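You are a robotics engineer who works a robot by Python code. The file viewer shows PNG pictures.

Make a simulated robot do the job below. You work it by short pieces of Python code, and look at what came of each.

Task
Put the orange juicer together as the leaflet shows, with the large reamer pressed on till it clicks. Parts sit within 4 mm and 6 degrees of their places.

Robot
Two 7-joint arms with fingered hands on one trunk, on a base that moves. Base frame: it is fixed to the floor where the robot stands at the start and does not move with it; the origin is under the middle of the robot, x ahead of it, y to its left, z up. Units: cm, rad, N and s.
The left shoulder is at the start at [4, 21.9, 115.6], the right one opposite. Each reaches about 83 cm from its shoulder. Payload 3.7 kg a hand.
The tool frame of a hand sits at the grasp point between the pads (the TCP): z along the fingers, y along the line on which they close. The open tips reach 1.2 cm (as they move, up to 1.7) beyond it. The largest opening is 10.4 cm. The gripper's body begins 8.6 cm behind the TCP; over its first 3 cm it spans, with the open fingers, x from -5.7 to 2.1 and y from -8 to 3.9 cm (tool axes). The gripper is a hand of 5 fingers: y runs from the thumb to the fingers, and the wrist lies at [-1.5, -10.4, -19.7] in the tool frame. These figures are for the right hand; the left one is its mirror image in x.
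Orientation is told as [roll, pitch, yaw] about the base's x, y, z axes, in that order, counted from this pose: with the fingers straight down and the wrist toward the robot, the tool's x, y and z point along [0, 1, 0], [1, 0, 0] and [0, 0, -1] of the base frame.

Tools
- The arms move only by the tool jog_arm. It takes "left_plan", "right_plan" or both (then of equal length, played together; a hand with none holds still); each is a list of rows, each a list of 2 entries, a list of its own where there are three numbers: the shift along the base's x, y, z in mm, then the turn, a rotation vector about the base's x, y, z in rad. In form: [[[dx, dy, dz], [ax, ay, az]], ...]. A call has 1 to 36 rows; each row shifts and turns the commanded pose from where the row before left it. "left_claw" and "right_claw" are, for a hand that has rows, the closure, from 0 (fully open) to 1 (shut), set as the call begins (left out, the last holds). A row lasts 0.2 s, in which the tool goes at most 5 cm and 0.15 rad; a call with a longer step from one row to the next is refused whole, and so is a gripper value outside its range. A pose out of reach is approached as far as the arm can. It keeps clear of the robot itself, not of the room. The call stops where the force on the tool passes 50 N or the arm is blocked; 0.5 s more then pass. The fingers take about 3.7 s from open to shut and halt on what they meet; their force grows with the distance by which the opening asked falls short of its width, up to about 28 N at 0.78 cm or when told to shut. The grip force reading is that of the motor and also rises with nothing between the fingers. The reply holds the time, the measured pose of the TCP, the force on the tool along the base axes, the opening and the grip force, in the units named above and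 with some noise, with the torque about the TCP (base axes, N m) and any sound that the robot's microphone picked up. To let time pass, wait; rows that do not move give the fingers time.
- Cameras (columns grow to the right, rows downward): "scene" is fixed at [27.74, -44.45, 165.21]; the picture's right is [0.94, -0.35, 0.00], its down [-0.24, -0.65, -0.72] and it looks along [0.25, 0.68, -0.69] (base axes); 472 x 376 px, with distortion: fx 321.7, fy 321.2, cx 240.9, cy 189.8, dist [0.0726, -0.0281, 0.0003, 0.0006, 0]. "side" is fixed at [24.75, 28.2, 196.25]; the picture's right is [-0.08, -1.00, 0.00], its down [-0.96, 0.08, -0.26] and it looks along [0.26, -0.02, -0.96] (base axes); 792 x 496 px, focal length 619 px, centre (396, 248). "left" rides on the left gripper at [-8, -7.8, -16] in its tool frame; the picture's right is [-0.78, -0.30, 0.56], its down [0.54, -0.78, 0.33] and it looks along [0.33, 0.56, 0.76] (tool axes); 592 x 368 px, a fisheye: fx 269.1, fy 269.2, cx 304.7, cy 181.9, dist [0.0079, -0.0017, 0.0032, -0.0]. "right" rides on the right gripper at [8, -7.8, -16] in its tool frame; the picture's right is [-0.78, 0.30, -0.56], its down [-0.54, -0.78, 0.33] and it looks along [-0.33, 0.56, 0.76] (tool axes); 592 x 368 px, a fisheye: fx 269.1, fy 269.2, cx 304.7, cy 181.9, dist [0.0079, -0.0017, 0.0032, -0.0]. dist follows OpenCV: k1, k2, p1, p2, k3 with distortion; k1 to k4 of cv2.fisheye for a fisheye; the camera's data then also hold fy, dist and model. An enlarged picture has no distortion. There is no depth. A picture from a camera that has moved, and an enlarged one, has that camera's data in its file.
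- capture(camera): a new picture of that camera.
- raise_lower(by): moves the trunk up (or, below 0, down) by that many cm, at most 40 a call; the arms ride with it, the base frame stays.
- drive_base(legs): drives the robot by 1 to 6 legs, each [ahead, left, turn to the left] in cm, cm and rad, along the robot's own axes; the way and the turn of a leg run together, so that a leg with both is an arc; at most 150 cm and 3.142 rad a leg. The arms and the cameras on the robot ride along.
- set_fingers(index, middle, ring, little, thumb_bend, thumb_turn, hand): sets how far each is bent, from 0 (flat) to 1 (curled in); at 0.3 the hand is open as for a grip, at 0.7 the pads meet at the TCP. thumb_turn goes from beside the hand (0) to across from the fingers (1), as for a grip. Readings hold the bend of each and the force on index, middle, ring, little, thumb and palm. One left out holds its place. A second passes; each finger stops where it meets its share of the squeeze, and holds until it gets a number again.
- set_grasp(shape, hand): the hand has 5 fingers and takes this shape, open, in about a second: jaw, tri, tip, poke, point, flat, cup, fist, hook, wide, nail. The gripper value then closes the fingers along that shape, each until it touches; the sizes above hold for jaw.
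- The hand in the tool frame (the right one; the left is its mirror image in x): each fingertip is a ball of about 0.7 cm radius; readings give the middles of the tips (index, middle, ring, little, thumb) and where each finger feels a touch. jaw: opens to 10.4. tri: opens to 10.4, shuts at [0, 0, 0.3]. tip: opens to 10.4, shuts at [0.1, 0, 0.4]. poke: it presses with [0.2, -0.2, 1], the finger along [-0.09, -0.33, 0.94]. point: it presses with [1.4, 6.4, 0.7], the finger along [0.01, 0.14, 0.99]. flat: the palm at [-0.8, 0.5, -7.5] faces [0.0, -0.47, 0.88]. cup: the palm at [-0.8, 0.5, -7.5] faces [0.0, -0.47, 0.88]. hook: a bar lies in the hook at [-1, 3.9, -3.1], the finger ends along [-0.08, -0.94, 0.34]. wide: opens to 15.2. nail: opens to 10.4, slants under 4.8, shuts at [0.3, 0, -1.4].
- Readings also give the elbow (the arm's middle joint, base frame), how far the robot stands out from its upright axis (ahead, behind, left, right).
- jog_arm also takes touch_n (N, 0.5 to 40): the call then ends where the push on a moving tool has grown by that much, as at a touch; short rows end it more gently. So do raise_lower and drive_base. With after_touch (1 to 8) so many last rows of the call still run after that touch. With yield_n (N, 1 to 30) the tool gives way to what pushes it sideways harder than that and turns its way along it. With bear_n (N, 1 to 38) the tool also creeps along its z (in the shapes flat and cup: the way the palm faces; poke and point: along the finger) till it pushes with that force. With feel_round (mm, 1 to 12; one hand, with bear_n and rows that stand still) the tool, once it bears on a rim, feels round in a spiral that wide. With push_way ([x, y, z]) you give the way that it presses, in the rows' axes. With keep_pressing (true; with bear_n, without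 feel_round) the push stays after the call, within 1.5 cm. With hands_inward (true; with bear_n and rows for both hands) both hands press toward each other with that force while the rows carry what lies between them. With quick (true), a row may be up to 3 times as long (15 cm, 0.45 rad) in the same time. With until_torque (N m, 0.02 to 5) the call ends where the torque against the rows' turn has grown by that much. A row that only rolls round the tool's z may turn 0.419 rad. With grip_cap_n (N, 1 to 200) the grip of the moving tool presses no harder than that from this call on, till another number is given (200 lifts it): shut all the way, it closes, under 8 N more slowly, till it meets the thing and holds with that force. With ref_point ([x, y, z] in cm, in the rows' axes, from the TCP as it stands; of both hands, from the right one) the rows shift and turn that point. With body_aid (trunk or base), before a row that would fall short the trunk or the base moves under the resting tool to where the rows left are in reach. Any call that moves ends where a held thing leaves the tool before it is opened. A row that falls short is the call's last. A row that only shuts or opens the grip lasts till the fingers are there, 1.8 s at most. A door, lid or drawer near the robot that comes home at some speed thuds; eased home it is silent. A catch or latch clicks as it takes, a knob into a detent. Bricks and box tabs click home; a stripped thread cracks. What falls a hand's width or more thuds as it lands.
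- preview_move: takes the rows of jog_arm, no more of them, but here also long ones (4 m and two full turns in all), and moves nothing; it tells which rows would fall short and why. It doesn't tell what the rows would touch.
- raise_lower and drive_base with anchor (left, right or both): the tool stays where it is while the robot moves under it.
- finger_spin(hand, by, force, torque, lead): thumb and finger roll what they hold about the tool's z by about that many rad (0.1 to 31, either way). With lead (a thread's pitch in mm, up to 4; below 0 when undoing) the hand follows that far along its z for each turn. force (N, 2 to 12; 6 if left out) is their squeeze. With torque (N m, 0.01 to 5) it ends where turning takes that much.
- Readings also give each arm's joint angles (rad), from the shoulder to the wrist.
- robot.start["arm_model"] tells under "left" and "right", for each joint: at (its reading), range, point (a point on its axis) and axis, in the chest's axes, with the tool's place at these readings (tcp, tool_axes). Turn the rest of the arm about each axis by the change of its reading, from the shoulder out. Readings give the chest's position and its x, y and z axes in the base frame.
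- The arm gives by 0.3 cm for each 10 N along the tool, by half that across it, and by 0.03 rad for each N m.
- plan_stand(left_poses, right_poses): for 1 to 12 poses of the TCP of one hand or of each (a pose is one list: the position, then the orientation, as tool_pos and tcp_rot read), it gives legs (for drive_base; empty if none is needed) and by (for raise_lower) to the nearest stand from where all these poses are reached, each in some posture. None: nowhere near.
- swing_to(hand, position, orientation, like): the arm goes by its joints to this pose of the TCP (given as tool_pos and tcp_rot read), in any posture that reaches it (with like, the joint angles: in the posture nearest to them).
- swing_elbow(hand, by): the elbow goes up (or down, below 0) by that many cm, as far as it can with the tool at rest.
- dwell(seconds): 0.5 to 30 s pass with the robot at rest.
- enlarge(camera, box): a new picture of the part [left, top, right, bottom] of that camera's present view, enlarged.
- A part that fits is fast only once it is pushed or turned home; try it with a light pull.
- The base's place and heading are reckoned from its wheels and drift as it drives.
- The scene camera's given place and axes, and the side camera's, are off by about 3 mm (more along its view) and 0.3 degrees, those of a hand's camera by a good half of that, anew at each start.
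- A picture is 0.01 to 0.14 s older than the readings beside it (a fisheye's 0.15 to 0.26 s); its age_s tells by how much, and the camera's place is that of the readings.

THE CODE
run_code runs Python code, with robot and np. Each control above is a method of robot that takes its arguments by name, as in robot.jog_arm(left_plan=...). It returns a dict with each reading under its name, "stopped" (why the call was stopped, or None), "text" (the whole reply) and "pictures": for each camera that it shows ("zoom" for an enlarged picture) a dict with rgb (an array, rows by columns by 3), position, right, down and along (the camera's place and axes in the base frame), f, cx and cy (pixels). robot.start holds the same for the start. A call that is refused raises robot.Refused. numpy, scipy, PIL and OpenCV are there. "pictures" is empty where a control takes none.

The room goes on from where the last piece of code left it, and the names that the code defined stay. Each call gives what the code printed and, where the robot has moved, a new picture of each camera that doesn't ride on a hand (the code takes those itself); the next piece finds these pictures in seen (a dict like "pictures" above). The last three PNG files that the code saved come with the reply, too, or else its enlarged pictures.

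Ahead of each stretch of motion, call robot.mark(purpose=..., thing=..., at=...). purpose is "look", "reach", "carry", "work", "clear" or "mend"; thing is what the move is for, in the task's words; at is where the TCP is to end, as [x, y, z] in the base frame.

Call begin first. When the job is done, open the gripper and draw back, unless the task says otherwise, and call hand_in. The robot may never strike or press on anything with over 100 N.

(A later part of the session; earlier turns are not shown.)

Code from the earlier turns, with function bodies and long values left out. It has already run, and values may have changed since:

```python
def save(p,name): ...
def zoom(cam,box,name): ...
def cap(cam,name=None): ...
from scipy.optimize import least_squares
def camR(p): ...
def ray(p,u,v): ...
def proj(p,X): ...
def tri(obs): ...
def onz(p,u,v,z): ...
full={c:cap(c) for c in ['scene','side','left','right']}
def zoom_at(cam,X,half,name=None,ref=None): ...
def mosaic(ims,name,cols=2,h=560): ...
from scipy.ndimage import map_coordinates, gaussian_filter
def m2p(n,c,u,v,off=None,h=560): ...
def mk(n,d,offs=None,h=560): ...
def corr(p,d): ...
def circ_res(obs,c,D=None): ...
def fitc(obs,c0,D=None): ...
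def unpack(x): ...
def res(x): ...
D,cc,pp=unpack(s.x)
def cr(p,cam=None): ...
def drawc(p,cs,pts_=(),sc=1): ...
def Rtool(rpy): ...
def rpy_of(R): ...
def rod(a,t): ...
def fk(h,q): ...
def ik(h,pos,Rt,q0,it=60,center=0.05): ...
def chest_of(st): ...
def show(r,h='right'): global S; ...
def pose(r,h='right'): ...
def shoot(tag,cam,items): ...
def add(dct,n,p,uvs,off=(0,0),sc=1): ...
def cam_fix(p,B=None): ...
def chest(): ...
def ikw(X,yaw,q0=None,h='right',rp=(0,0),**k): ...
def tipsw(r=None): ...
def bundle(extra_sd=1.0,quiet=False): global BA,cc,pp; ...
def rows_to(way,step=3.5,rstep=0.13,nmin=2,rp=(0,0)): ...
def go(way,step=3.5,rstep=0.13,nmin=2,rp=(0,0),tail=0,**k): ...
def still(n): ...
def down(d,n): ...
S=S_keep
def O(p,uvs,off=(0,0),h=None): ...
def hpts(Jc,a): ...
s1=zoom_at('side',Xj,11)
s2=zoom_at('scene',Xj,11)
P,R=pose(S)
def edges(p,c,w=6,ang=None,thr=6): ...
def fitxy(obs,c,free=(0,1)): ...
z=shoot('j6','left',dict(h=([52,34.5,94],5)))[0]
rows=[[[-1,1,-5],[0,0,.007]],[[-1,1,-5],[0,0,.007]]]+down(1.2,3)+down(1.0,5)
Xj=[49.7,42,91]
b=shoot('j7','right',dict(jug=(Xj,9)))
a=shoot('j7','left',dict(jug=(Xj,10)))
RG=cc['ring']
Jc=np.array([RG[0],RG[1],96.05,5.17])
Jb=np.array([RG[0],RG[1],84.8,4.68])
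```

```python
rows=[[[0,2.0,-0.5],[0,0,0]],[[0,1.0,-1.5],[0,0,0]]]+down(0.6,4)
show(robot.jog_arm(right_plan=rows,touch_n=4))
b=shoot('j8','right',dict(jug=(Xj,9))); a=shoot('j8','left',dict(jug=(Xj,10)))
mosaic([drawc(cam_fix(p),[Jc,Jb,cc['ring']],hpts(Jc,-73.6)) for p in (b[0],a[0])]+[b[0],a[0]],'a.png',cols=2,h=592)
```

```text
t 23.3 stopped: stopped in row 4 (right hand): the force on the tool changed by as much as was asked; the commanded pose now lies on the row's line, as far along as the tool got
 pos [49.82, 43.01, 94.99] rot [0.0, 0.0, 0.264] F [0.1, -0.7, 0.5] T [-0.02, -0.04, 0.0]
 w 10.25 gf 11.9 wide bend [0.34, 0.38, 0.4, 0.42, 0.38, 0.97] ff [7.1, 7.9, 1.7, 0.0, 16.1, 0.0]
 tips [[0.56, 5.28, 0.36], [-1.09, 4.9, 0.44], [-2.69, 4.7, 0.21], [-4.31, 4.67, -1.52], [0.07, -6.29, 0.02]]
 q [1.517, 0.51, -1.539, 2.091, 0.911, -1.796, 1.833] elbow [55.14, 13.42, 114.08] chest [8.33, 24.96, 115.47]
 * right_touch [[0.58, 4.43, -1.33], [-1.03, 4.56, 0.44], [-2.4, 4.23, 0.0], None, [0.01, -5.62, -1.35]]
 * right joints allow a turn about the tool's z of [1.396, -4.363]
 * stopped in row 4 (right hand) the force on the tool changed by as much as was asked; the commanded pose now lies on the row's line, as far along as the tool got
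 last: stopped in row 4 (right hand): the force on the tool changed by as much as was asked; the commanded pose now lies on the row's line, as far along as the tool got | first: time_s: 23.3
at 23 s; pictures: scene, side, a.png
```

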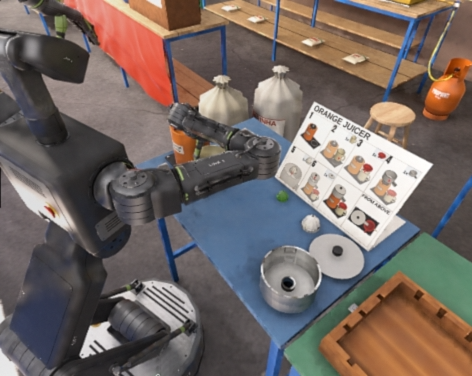

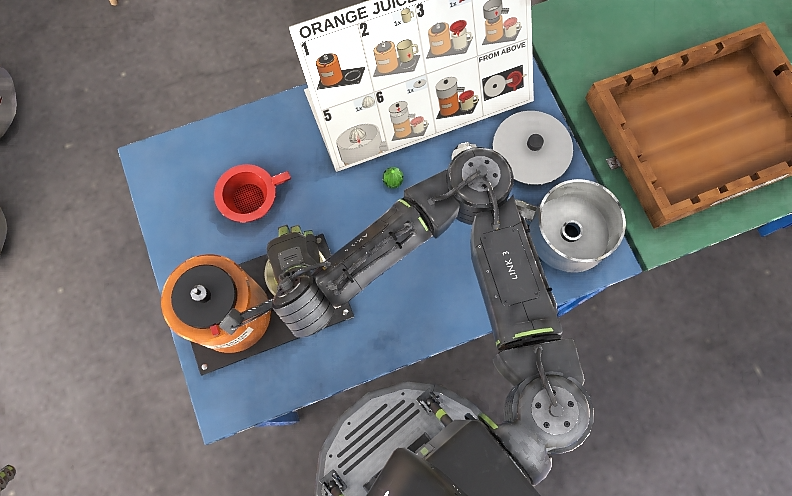

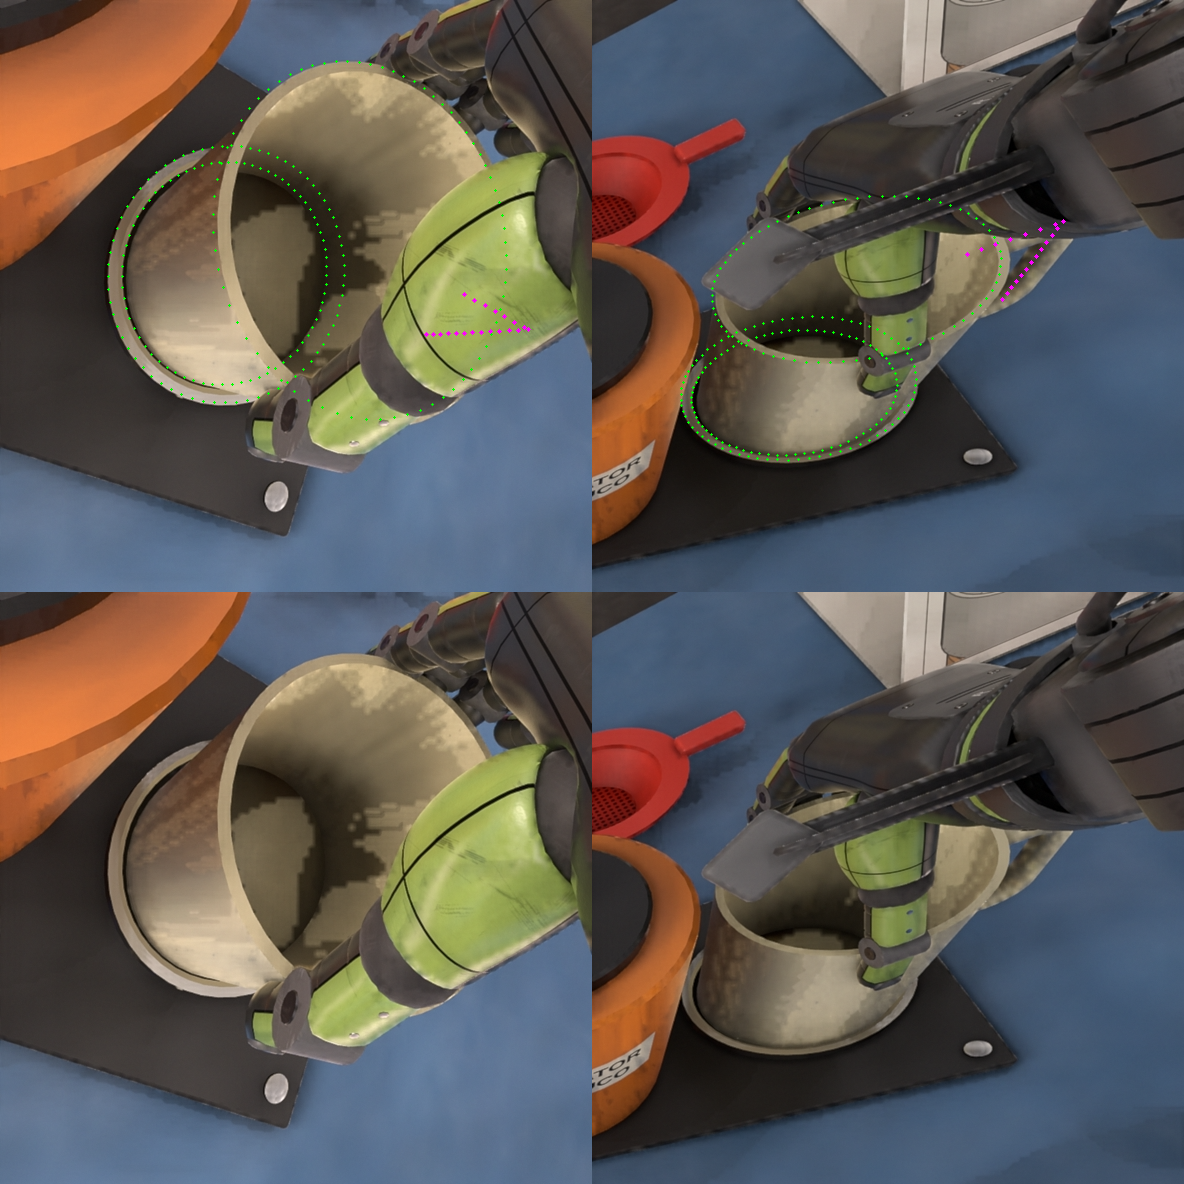

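```python
Jl=fitxy(edges(a[0],Jc+[-.1,-.1,0,0],4,(60,330)),Jc); print(Jl, fitxy(edges(a[0],RG,4,(70,250)),RG))
z=shoot('j8','left',dict(h=([52,35,92],5)))[0]
def hout(Jc,a):
    a=np.radians(a);return [[Jc[0]+8.2*np.cos(a),Jc[1]+8.2*np.sin(a),Jc[2]-z,0.55] for z in (3.5,6.5)]
mosaic([drawc(cam_fix(z),[Jl[0]]+hout(Jl[0],a_),hpts(Jl[0],a_)) for a_ in(-73.6,-75.5,-77.5)],'a.png',cols=3,h=592)
```

```text
(array([49.552, 42.268, 96.05 ,  5.17 ]), 0.031663908612429736, 73) (array([49.481, 42.436, 85.345,  5.31 ]), 0.007305504347729919, 60)
at 23 s; pictures: a.png
```

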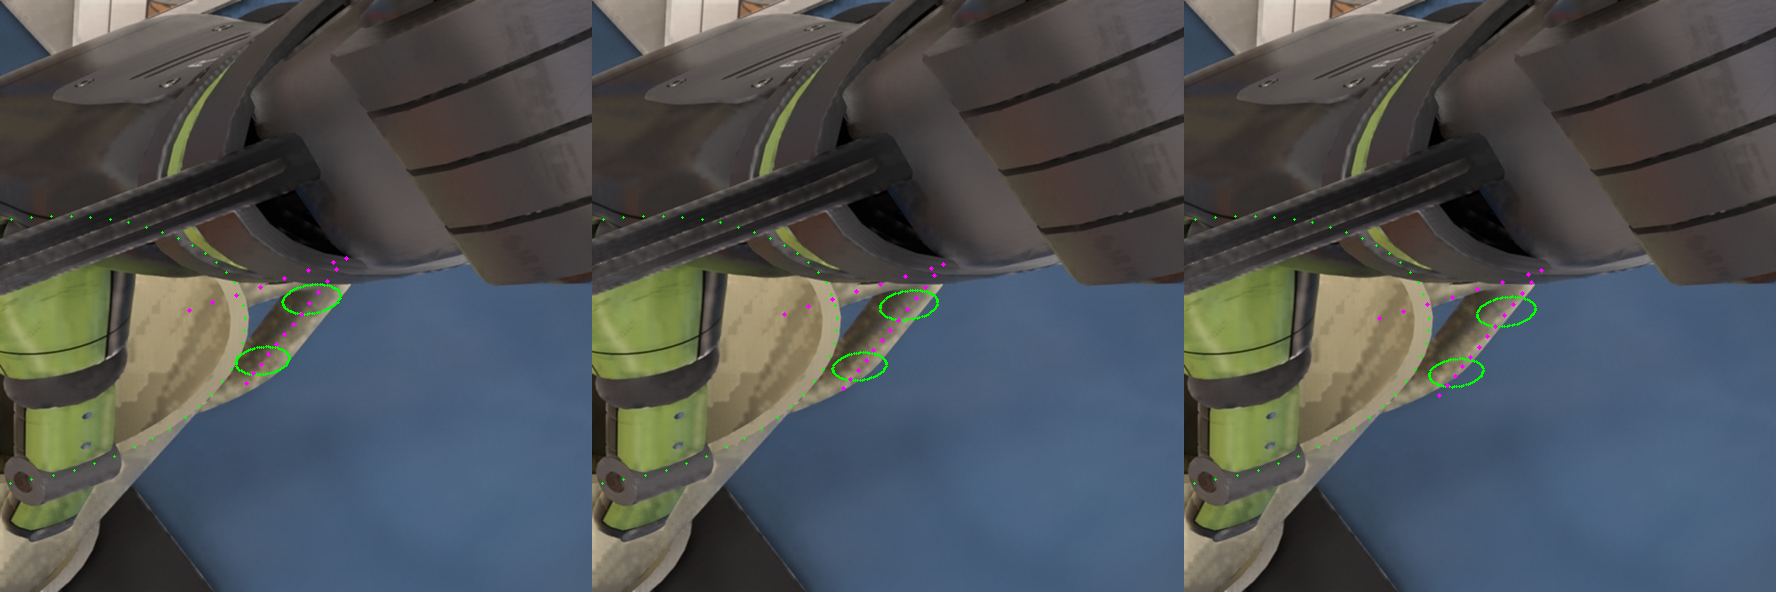

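```python
print('leaflet top', tri([(cam_fix(dict(full['side'],cam='side')),290,27),(cam_fix(dict(full['scene'],cam='scene')),314,102)]))
robot.mark(purpose='clear',thing='jug',at=[49.9,42.9,100])
show(robot.jog_arm(right_plan=still(1),right_claw=0.08))
robot.mark(purpose='reach',thing='strainer',at=[67.25,52.85,86.2])
go([(49.8,43.0,99.5,15.5),(59,47.5,101,52),(67.25,52.85,93,84)],step=3,tail=1)
b=shoot('s1','right',dict(strn=([68,51,87],9)))
s1=zoom_at('side',[50,41,92],10); s2=zoom_at('side',[68,51,87],9); a=shoot('s1','left',dict(jug=(Xj,10)))
mosaic([drawc(cam_fix(p),[Jc,cc['ring'],cc['strn'],cc['strn_in']],hpts(Jc,-73.6)+[pp['sh1'],pp['sh2']]) for p in (b[0],s1,a[0],s2)],'a.png',cols=2,h=592)
```

```text
leaflet top (array([ 86.19 ,  39.542, 110.383]), array([0.115, 0.115]))
t 24.9 stopped: None
 pos [49.81, 43.02, 94.96] rot [0.002, 0.002, 0.264] F [-0.4, 0.3, 0.2] T [0.04, 0.0, 0.0]
 w 14.01 gf 0.0 wide bend [0.19, 0.2, 0.18, 0.06, 0.0, 1.0] ff [0.0, 0.0, 0.0, 0.1, 0.1, 0.0]
 tips [[0.61, 7.69, -0.88], [-1.14, 7.7, -0.83], [-2.62, 7.69, -1.14], [-4.41, 7.32, -3.27], [0.08, -7.8, -0.92]]
 q [1.517, 0.51, -1.539, 2.091, 0.911, -1.794, 1.833] elbow [55.14, 13.42, 114.08] chest [8.34, 24.97, 115.48]
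 * right_mean force [0.05, 0.06, 0.44]
 * right joints allow a turn about the tool's z of [1.396, -4.363]
 last:  | first: time_s: 24.9
t 28.1 stopped: None
 pos [67.43, 52.96, 93.17] rot [0.004, -0.006, 1.467] F [1.0, -0.7, -0.4] T [0.0, -0.01, 0.02]
 w 14.01 gf 0.1 wide bend [0.19, 0.2, 0.18, 0.06, 0.0, 1.0] ff [0.0, 0.1, 0.1, 0.0, 0.0, 0.0]
 tips [[0.61, 7.69, -0.88], [-1.14, 7.7, -0.83], [-2.62, 7.69, -1.14], [-4.41, 7.32, -3.27], [0.08, -7.8, -0.92]]
 q [1.417, 0.424, -1.342, 1.018, 1.581, -1.018, -0.356] elbow [54.96, 15.95, 111.36] chest [8.31, 24.95, 115.4]
 * right joints allow a turn about the tool's z of [2.094, -0.524]
 last:  | first: time_s: 28.1
at 28 s; pictures: scene, side, a.png
```

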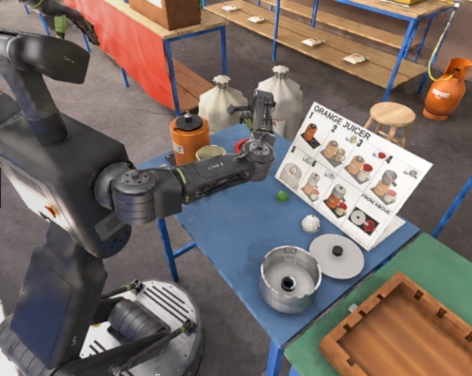

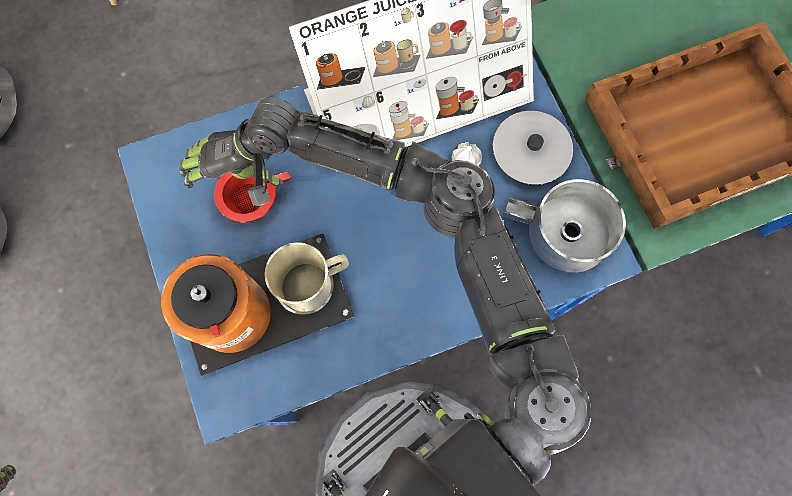

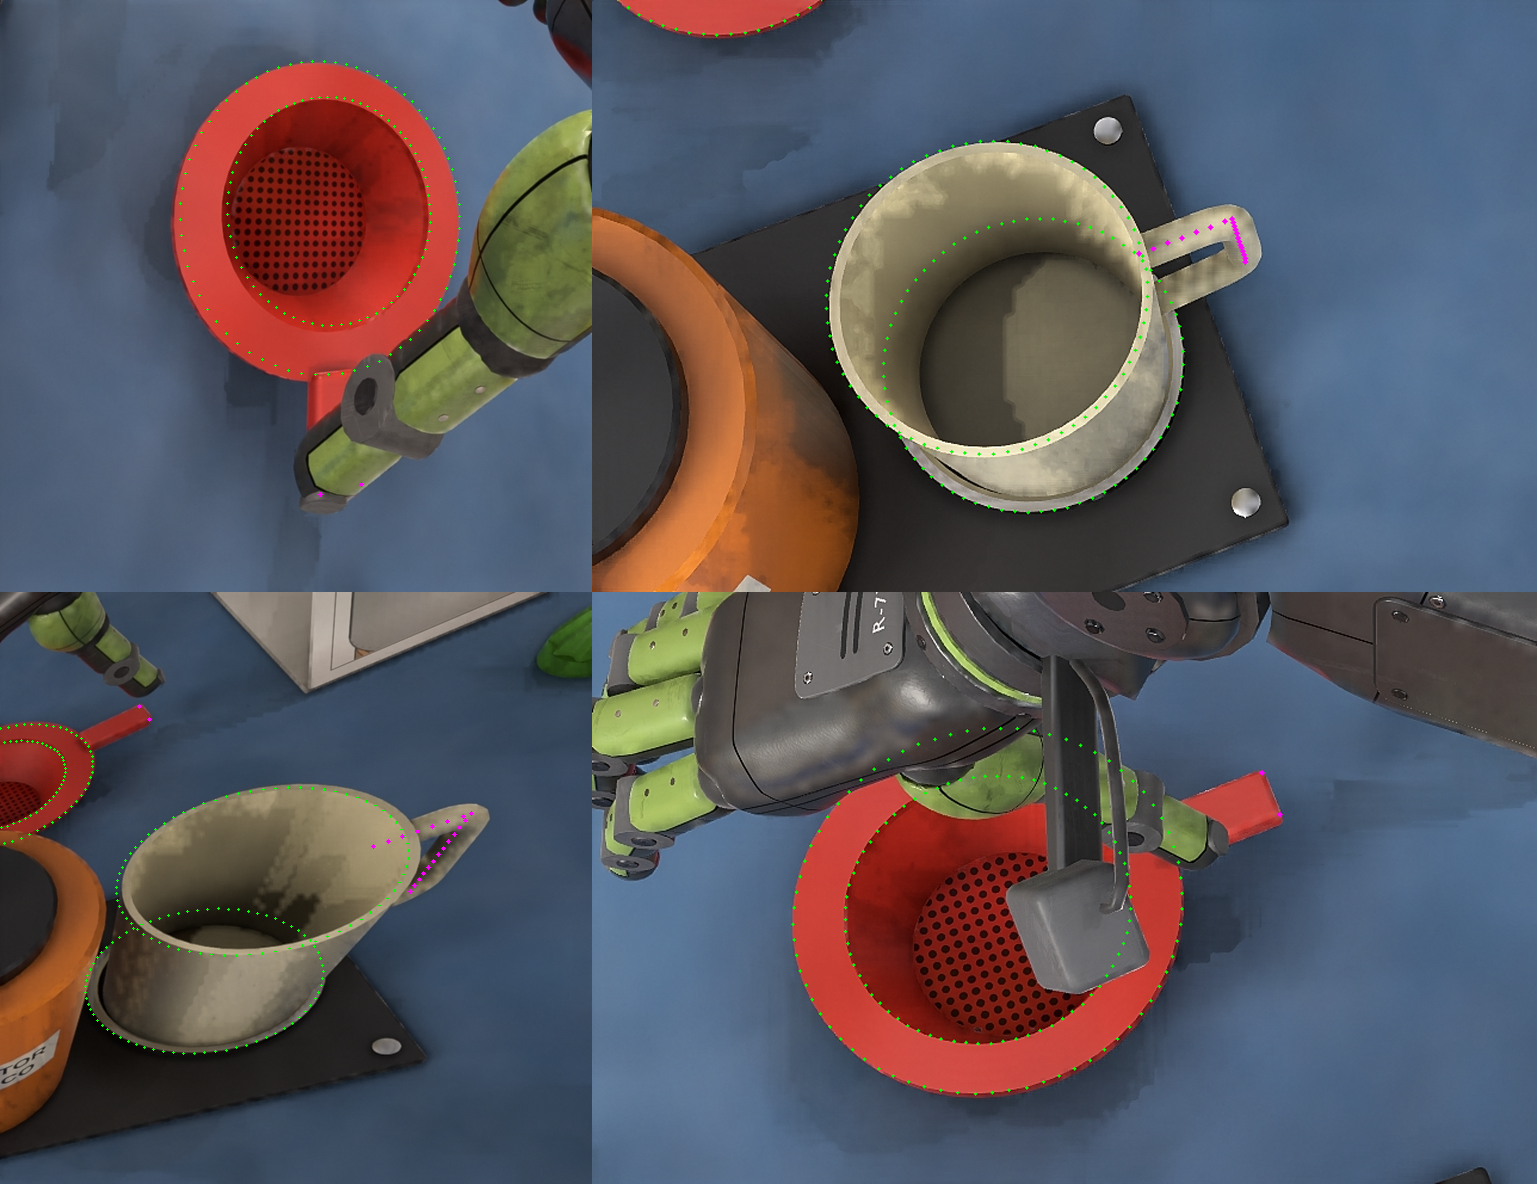

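```python
for p in (s1,a[0]): print(fitxy(edges(p,Jc+[0,-.15,0,0],3),Jc),fitxy(edges(p,RG,3,(150,260)),RG))
robot.mark(purpose='reach',thing='strainer',at=[67.2,52.85,86.2])
go([(67.2,52.85,86.25,84)],step=2,tail=1)
b=shoot('s2','right',dict(strn=([68,51,87],9)))
s2=zoom_at('side',[68,51,87],9); a=shoot('s2','left',dict(strn=([68,51,88],10)))
mosaic([drawc(cam_fix(p),[cc['strn'],cc['strn_in']],[pp['sh1'],pp['sh2']]+list(tipsw())) for p in (b[0],a[0],s2)],'a.png',cols=2,h=592)
P,R=pose(S); print('in tool',(cc['strn'][:3]-P)@R)
```

```text
(array([49.627, 42.341, 96.05 ,  5.17 ]), 0.026870905897314223, 90) (array([49.71 , 42.468, 85.345,  5.31 ]), 0.0032122264779017584, 37)
(array([49.724, 42.255, 96.05 ,  5.17 ]), 0.05924960607829011, 77) (array([49.718, 42.36 , 85.345,  5.31 ]), 0.0042348747399838516, 37)
t 29.7 stopped: None
 pos [67.27, 52.86, 86.27] rot [-0.005, 0.001, 1.466] F [0.1, -0.4, 0.2] T [-0.01, 0.0, 0.0]
 w 14.01 gf 0.1 wide bend [0.19, 0.2, 0.18, 0.06, 0.0, 1.0] ff [0.0, 0.0, 0.1, 0.0, 0.1, 0.0]
 tips [[0.61, 7.69, -0.88], [-1.14, 7.7, -0.83], [-2.62, 7.69, -1.14], [-4.41, 7.32, -3.27], [0.08, -7.8, -0.92]]
 q [1.314, 0.408, -1.384, 0.981, 1.564, -0.897, -0.401] elbow [53.91, 16.14, 108.46] chest [8.36, 24.85, 115.56]
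 * right joints allow a turn about the tool's z of [2.094, -0.524]
 last:  | first: time_s: 29.7
in tool [-0.704 -0.311 -0.969]
at 30 s; pictures: scene, side, a.png
```

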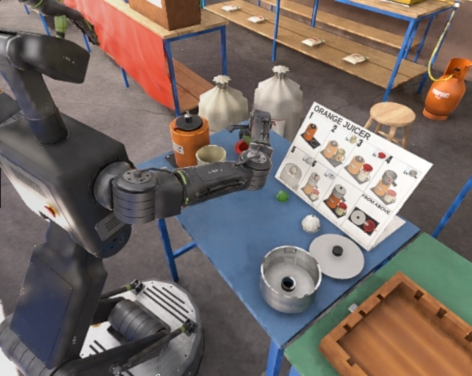

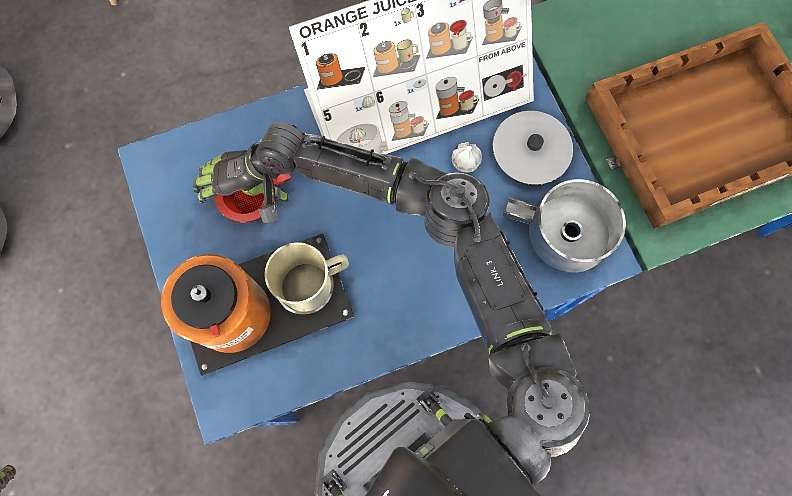

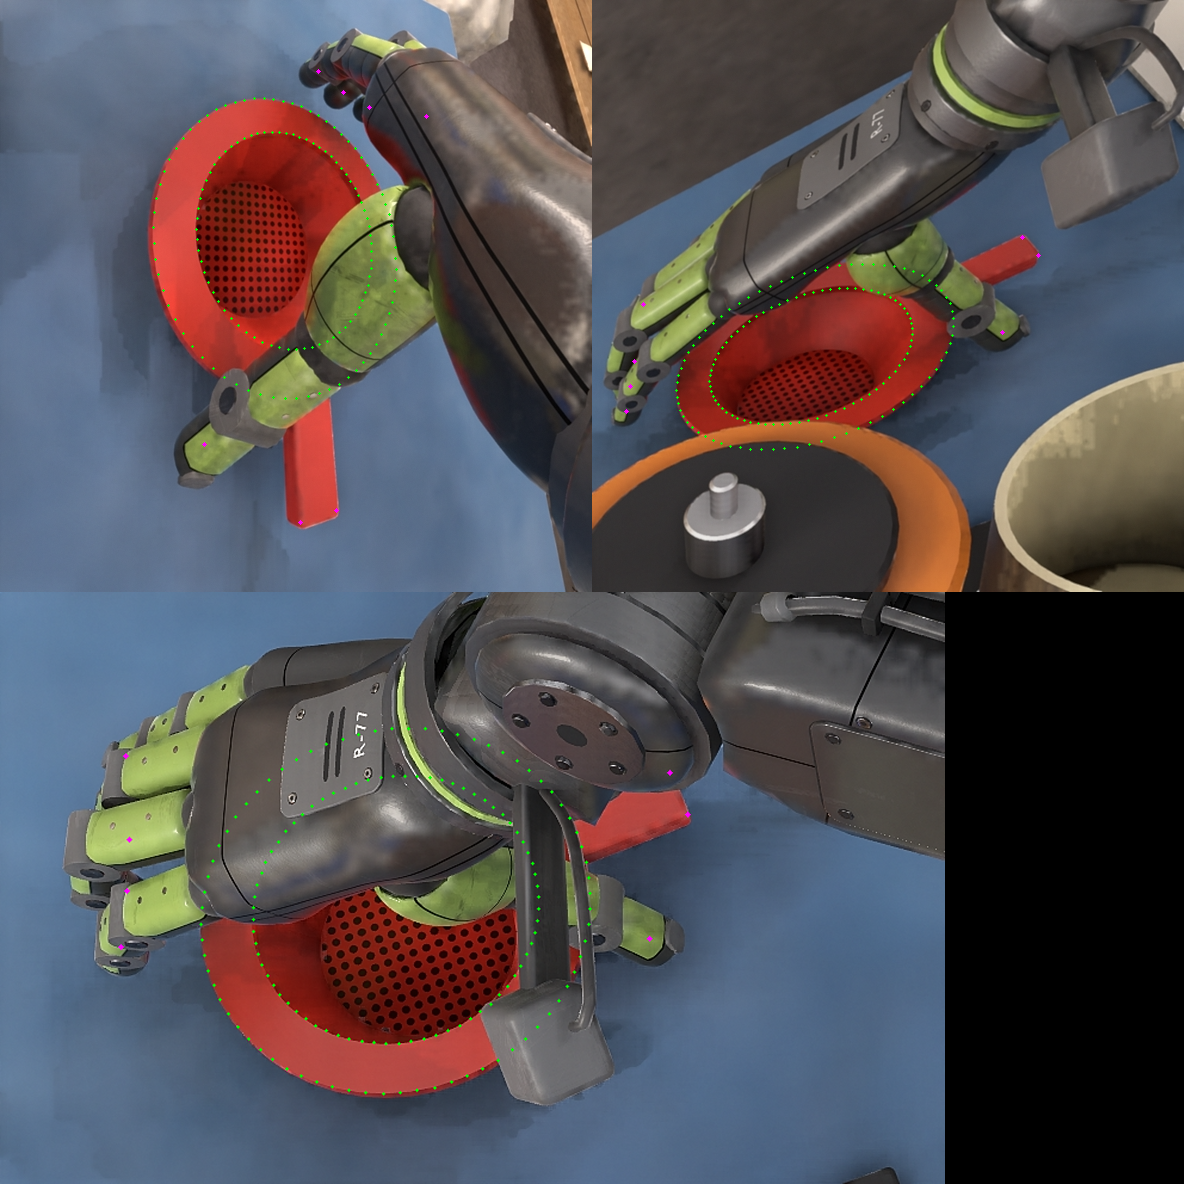

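```python
show(robot.jog_arm(right_plan=still(1),right_claw=1.0,grip_cap_n=9))
b=shoot('s3','right',dict(strn=([68,51,87],9)))
a=shoot('s3','left',dict(strn=([68,51,88],10)))
mosaic([drawc(cam_fix(p),[cc['strn'],cc['strn_in']],[pp['sh1'],pp['sh2']]+list(tipsw())) for p in (b[0],a[0])],'a.png',cols=2,h=592)
```

```text
t 32.4 stopped: None
 pos [67.16, 52.88, 86.15] rot [-0.005, 0.001, 1.467] F [0.9, -0.6, 1.5] T [-0.1, 0.05, 0.0]
 w 10.68 gf 8.5 wide bend [0.3, 0.37, 0.35, 0.39, 0.38, 0.96] ff [5.3, 5.9, 2.6, 0.6, 14.4, 0.0]
 tips [[0.53, 6.25, 0.11], [-1.07, 5.1, 0.22], [-2.84, 5.27, 0.0], [-4.19, 4.87, -1.47], [0.21, -6.3, -0.03]]
 q [1.314, 0.407, -1.384, 0.981, 1.564, -0.901, -0.401] elbow [53.91, 16.14, 108.46] chest [8.35, 24.83, 115.56]
 * right_mean force [-0.06, -0.12, 0.42]
 * right_touch [[0.56, 5.36, -1.34], [-1.08, 5.36, -0.93], [-2.61, 5.24, -0.98], [-3.98, 4.33, -1.48], [0.1, -5.8, -1.11]]
 * right joints allow a turn about the tool's z of [2.094, -0.524]
 last:  | first: time_s: 32.4
at 32 s; pictures: scene, side, a.png
```

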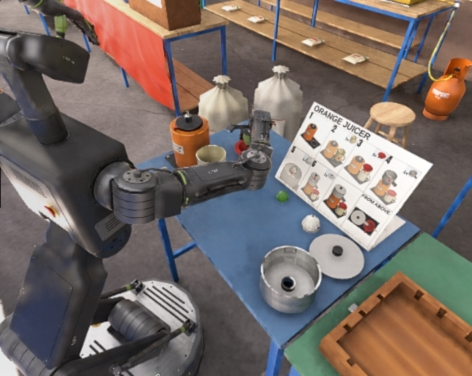

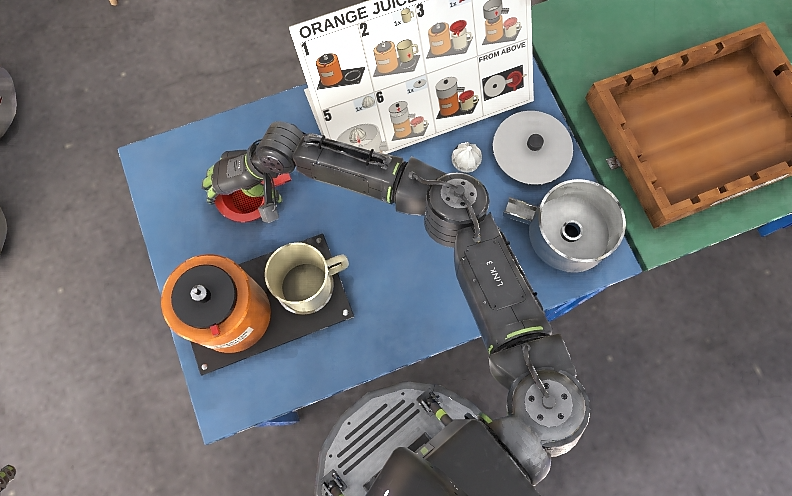

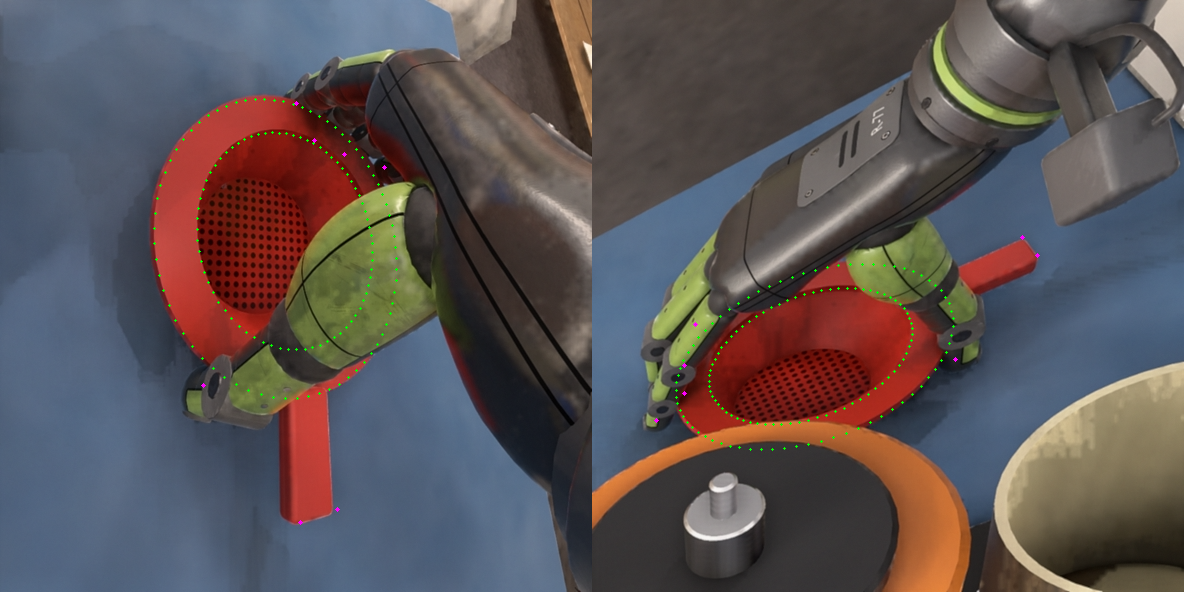

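```python
robot.mark(purpose='carry',thing='strainer',at=[50.0,43.1,95.3])
go([(66.8,52.4,93,81),(60,45.5,101,40),(51.5,43.0,101,-3),(50.2,43.05,98.6,-6.6)],step=2.6,rstep=0.12,tail=2)
Xs=[49,42,97]
b=shoot('s4','right',dict(strn=(Xs,9))); a=shoot('s4','left',dict(strn=(Xs,10)))
s1=zoom_at('side',Xs,10); s2=zoom_at('scene',Xs,10)
P,R=pose(S); Sc=np.r_[P+R@[-0.8,-0.2,-1.1],5.70]; JG=np.array([49.65,42.34,96.05,5.17])
def tab(Sc,a):
    a=np.radians(a);u=np.array([np.cos(a),np.sin(a),0]);v=np.array([-u[1],u[0],0])
    return [Sc[:3]+r*u+s*v+[0,0,.5] for r in (5.9,7,8,8.93) for s in(-.715,.715)]
mosaic([drawc(cam_fix(p),[Sc,np.r_[Sc[:3],4.18],JG],tab(Sc,-163.6)) for p in (b[0],a[0],s1,s2)],'a.png',cols=2,h=592)
```

```text
t 36.5 stopped: None
 pos [50.15, 42.87, 98.76] rot [0.005, 0.002, -0.11] F [-0.1, -0.4, 0.1] T [0.04, 0.0, 0.02]
 w 10.73 gf 9.2 wide bend [0.29, 0.37, 0.35, 0.38, 0.2, 0.97] ff [4.8, 4.9, 2.1, 0.0, 11.5, 0.0]
 tips [[0.56, 6.13, 0.18], [-1.05, 5.12, 0.41], [-2.84, 5.27, 0.0], [-4.38, 4.9, -1.47], [0.09, -6.33, -0.13]]
 q [1.777, 0.391, -1.688, 1.967, 1.225, -1.868, 2.215] elbow [53.93, 16.85, 121.41] chest [8.27, 24.89, 115.39]
 * right_mean force [-0.06, -0.39, -0.96]
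 * right_touch [[0.47, 5.31, -1.21], [-1.05, 5.3, -1.04], [-2.61, 5.17, -1.0], None, [0.08, -5.63, -1.08]]
 * right joints allow a turn about the tool's z of [1.047, -4.712]
 last:  | first: time_s: 36.5
at 37 s; pictures: scene, side, a.png
```

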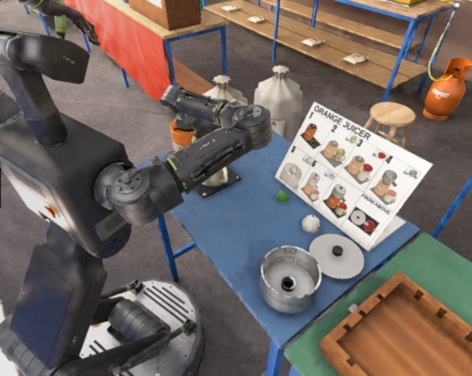

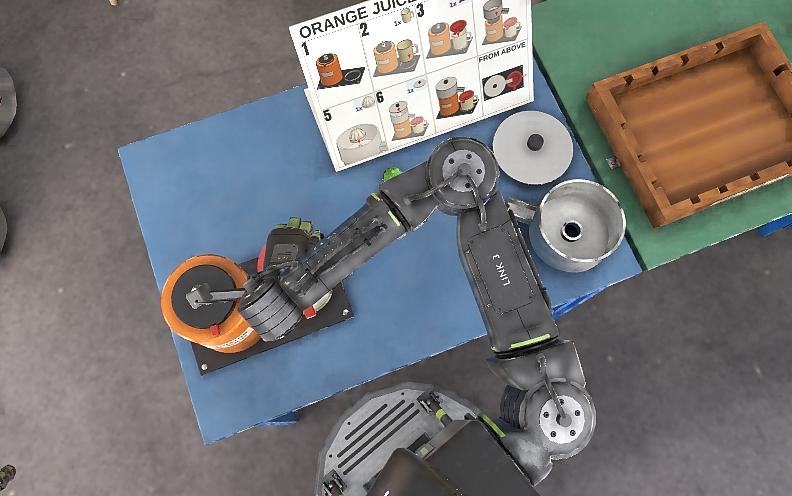

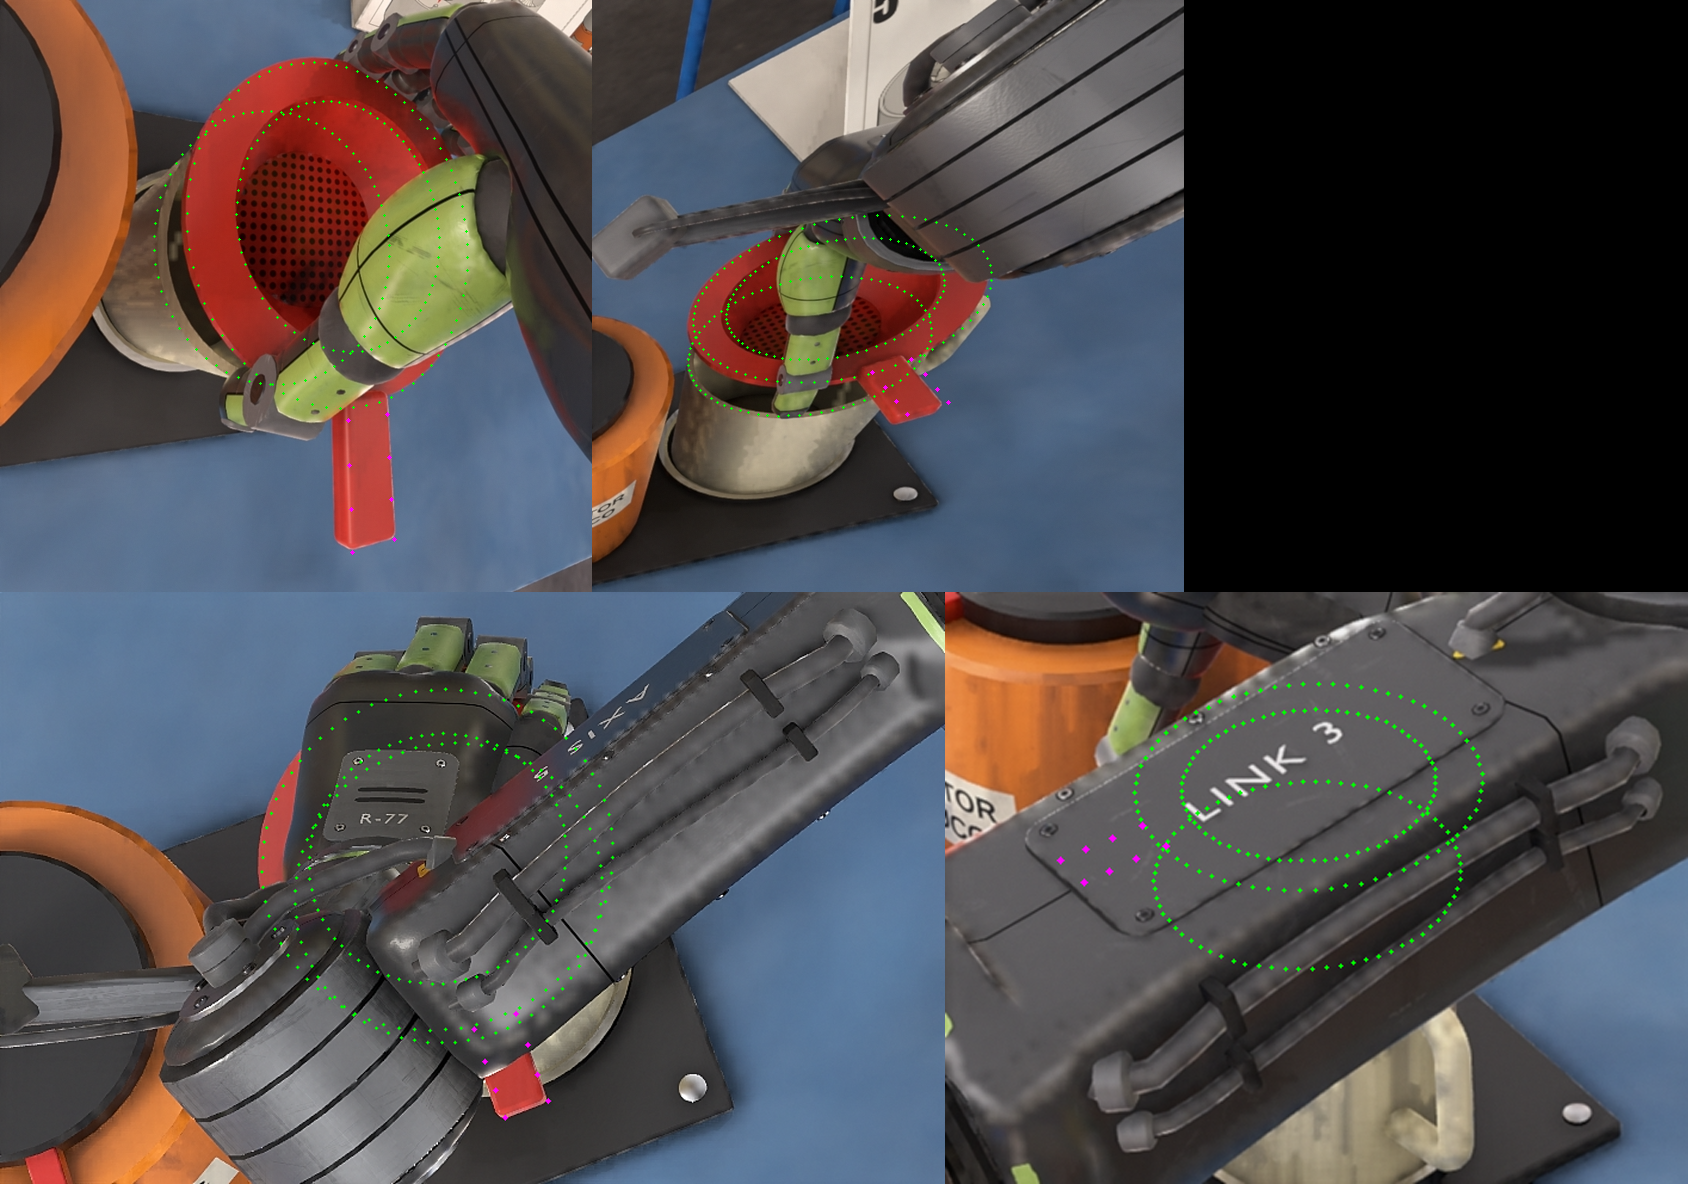

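```python
print(Sc)
for p,a1,a2 in ((b[0],(20,170),(90,170)),(a[0],(70,150),(90,190))):
    print(fitxy(edges(p,np.r_[Sc[:3],4.18],4,a1,thr=3),np.r_[Sc[:3],4.18]),fitxy(edges(p,JG,3,a2,thr=3),JG))
rows=[[[0.5,1.2,-5],[0,0,0]],[[0.5,1.2,-5],[0,0,0]]]+down(3.0,9)
show(robot.jog_arm(right_plan=rows,touch_n=2.5))
def look_strn(tag):
    global a,b,s1,Sc
    b=shoot(tag,'right',dict(strn=(Xs,9))); a=shoot(tag,'left',dict(strn=([49,42,94],10)))
    s1=zoom_at('side',Xs,10); s2=zoom_at('scene',Xs,10)
    P,R=pose(S); Sc=np.r_[P+R@[-0.8,-0.2,-1.1],5.70]; print('Sc',Sc)
    mosaic([drawc(cam_fix(p),[Sc,np.r_[Sc[:3],4.18],RG],tab(Sc,-163.6)) for p in (b[0],a[0],s1,s2)],'a.png',cols=2,h=592)
look_strn('s5')
```

```text
[49.865 42.091 99.856  5.7  ]
(array([49.982, 42.16 , 99.856,  4.18 ]), 0.012843671402479995, 46) (array([49.603, 42.248, 96.05 ,  5.17 ]), 0.011227035282264985, 24)
(array([49.807, 42.259, 99.856,  4.18 ]), 0.011554141824781095, 22) (array([49.855, 42.416, 96.05 ,  5.17 ]), 0.054744519464004604, 34)
t 39.1 stopped: stopped in row 10 (right hand): the force on the tool changed by as much as was asked; the commanded pose now lies on the row's line, as far along as the tool got
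 pos [50.31, 43.29, 95.58] rot [0.0, 0.002, -0.118] F [-0.7, -0.4, 0.7] T [0.0, -0.04, 0.0]
 w 10.82 gf 8.8 wide bend [0.3, 0.36, 0.35, 0.37, 0.19, 0.97] ff [4.9, 4.5, 3.4, 0.1, 12.2, 0.1]
 tips [[0.56, 6.13, 0.18], [-1.05, 5.12, 0.41], [-2.6, 5.28, 0.11], [-4.3, 5.05, -1.56], [0.08, -6.4, -0.1]]
 q [1.819, 0.353, -1.843, 1.957, 1.234, -1.74, 2.29] elbow [53.5, 17.76, 122.51] chest [8.3, 24.92, 115.5]
 * right_touch [[0.49, 5.24, -1.21], [-0.97, 4.98, -0.46], [-2.46, 5.09, -1.06], None, [0.08, -5.83, -1.16]]
 * right joints allow a turn about the tool's z of [1.047, -4.712]
 * stopped in row 10 (right hand) the force on the tool changed by as much as was asked; the commanded pose now lies on the row's line, as far along as the tool got
 last: stopped in row 10 (right hand): the force on the tool changed by as much as was asked; the commanded pose now lies on the row's line, as far along as the tool got | first: time_s: 39.1
Sc [50.019 42.519 96.68   5.7  ]
at 39 s; pictures: scene, side, a.png
```

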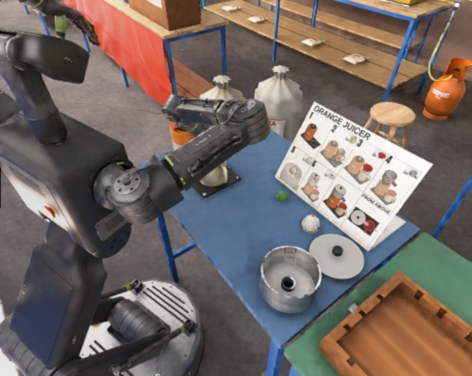

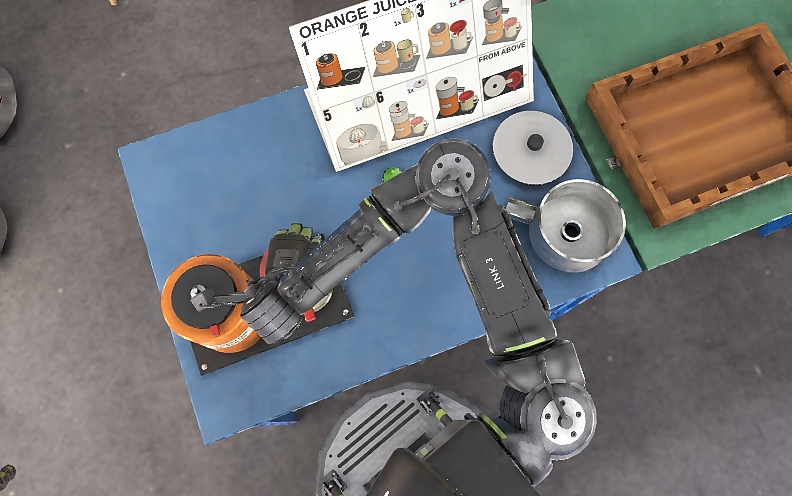

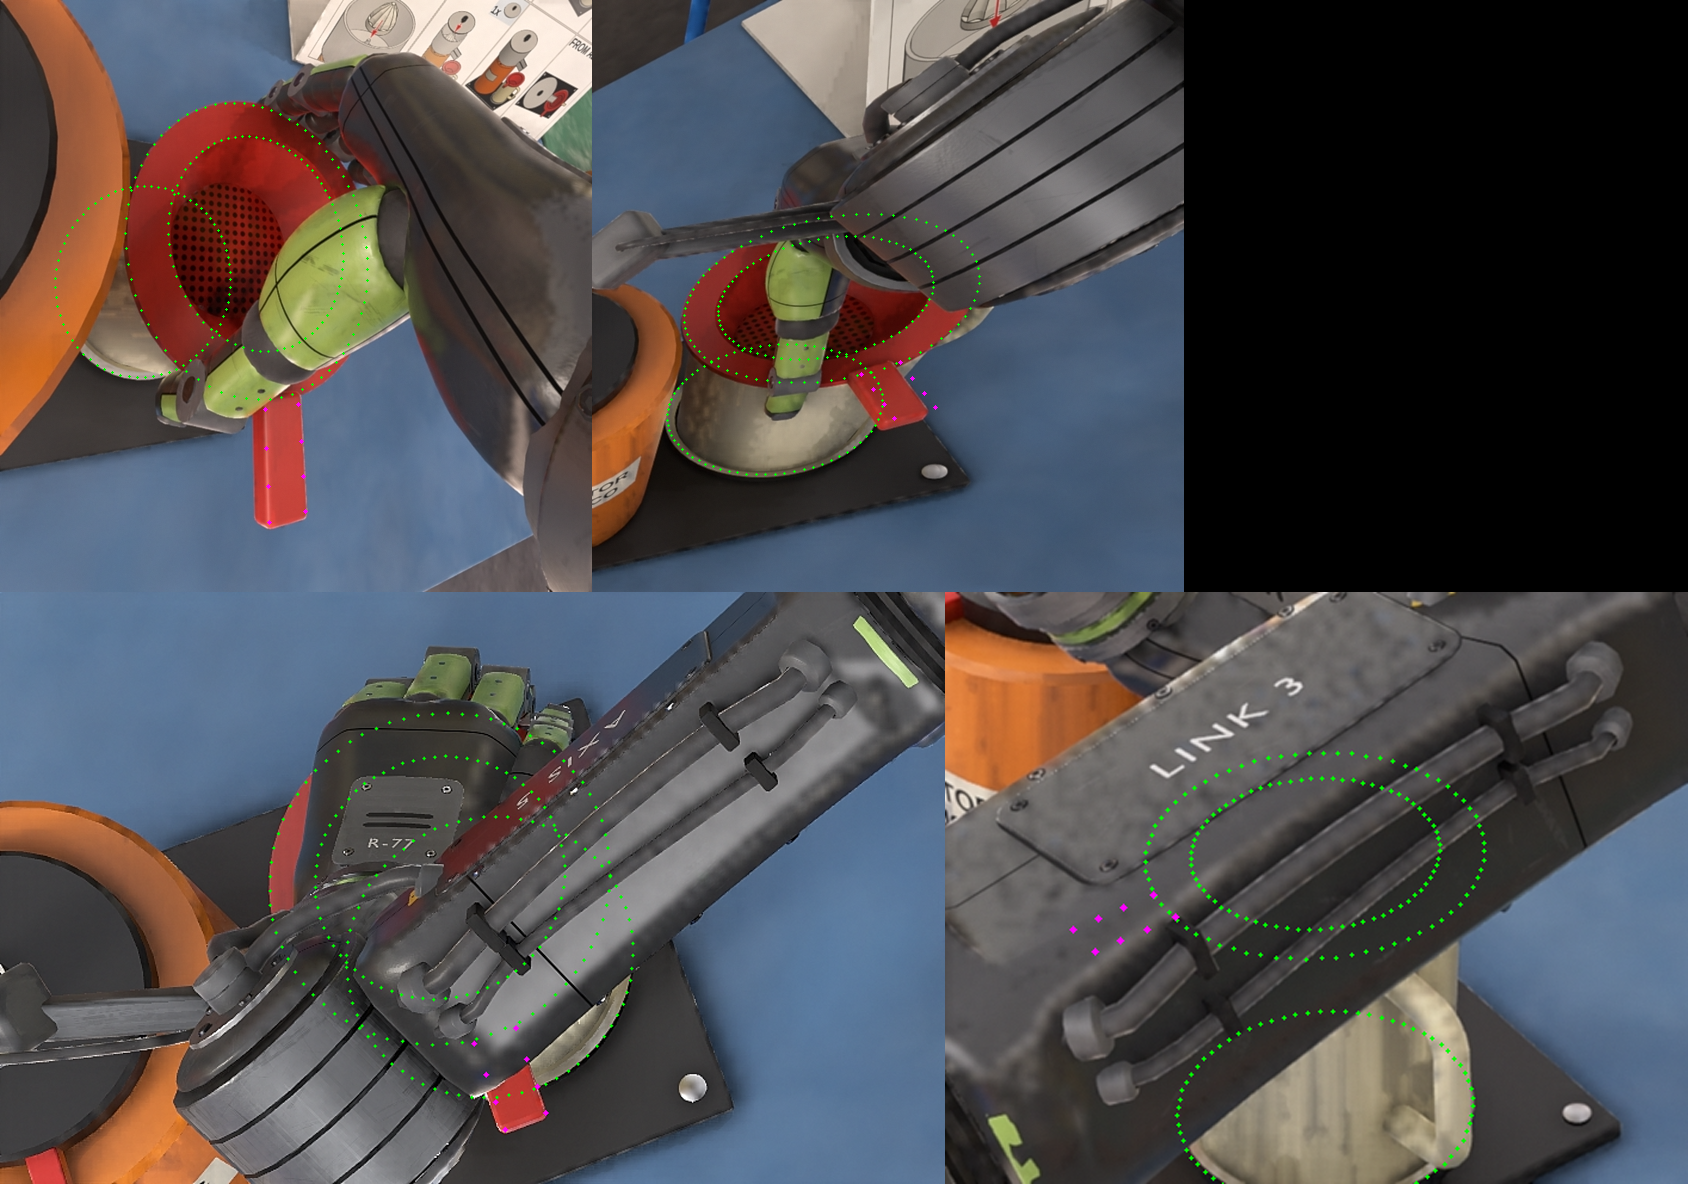

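```python
show(robot.set_fingers(middle=0.27,hand='right'))
look_strn('s6')
for p,a1 in ((b[0],(20,170)),(a[0],(70,150))):
    print(fitxy(edges(p,np.r_[Sc[:3],4.18],7,a1,thr=3),np.r_[Sc[:3],4.18]))
```

```text
t 40.0 stopped: None
 pos [50.3, 43.31, 95.57] rot [0.0, 0.002, -0.118] F [-0.6, -0.2, 0.5] T [0.01, -0.02, 0.01]
 w 10.85 gf 7.4 fingers bend [0.31, 0.29, 0.34, 0.37, 0.19, 0.97] ff [4.1, 0.0, 3.3, 0.1, 7.5, 0.0]
 tips [[0.56, 6.13, 0.18], [-1.09, 6.11, 0.26], [-2.73, 5.44, 0.02], [-4.3, 5.05, -1.56], [0.09, -6.27, -0.12]]
 q [1.819, 0.353, -1.843, 1.955, 1.234, -1.738, 2.288] elbow [53.5, 17.76, 122.51] chest [8.3, 24.92, 115.5]
 * right_mean force [-0.76, 0.19, 0.02]
 * right_touch [[0.49, 5.4, -1.31], None, [-2.61, 5.13, -0.99], None, [0.04, -5.69, -1.12]]
 last:  | first: time_s: 40.0
Sc [50.009 42.539 96.67   5.7  ]
(array([50.106, 42.405, 96.67 ,  4.18 ]), 0.01954938864526934, 49)
(array([49.968, 42.627, 96.67 ,  4.18 ]), 0.006745247293445722, 27)
at 40 s; pictures: scene, side, a.png
```

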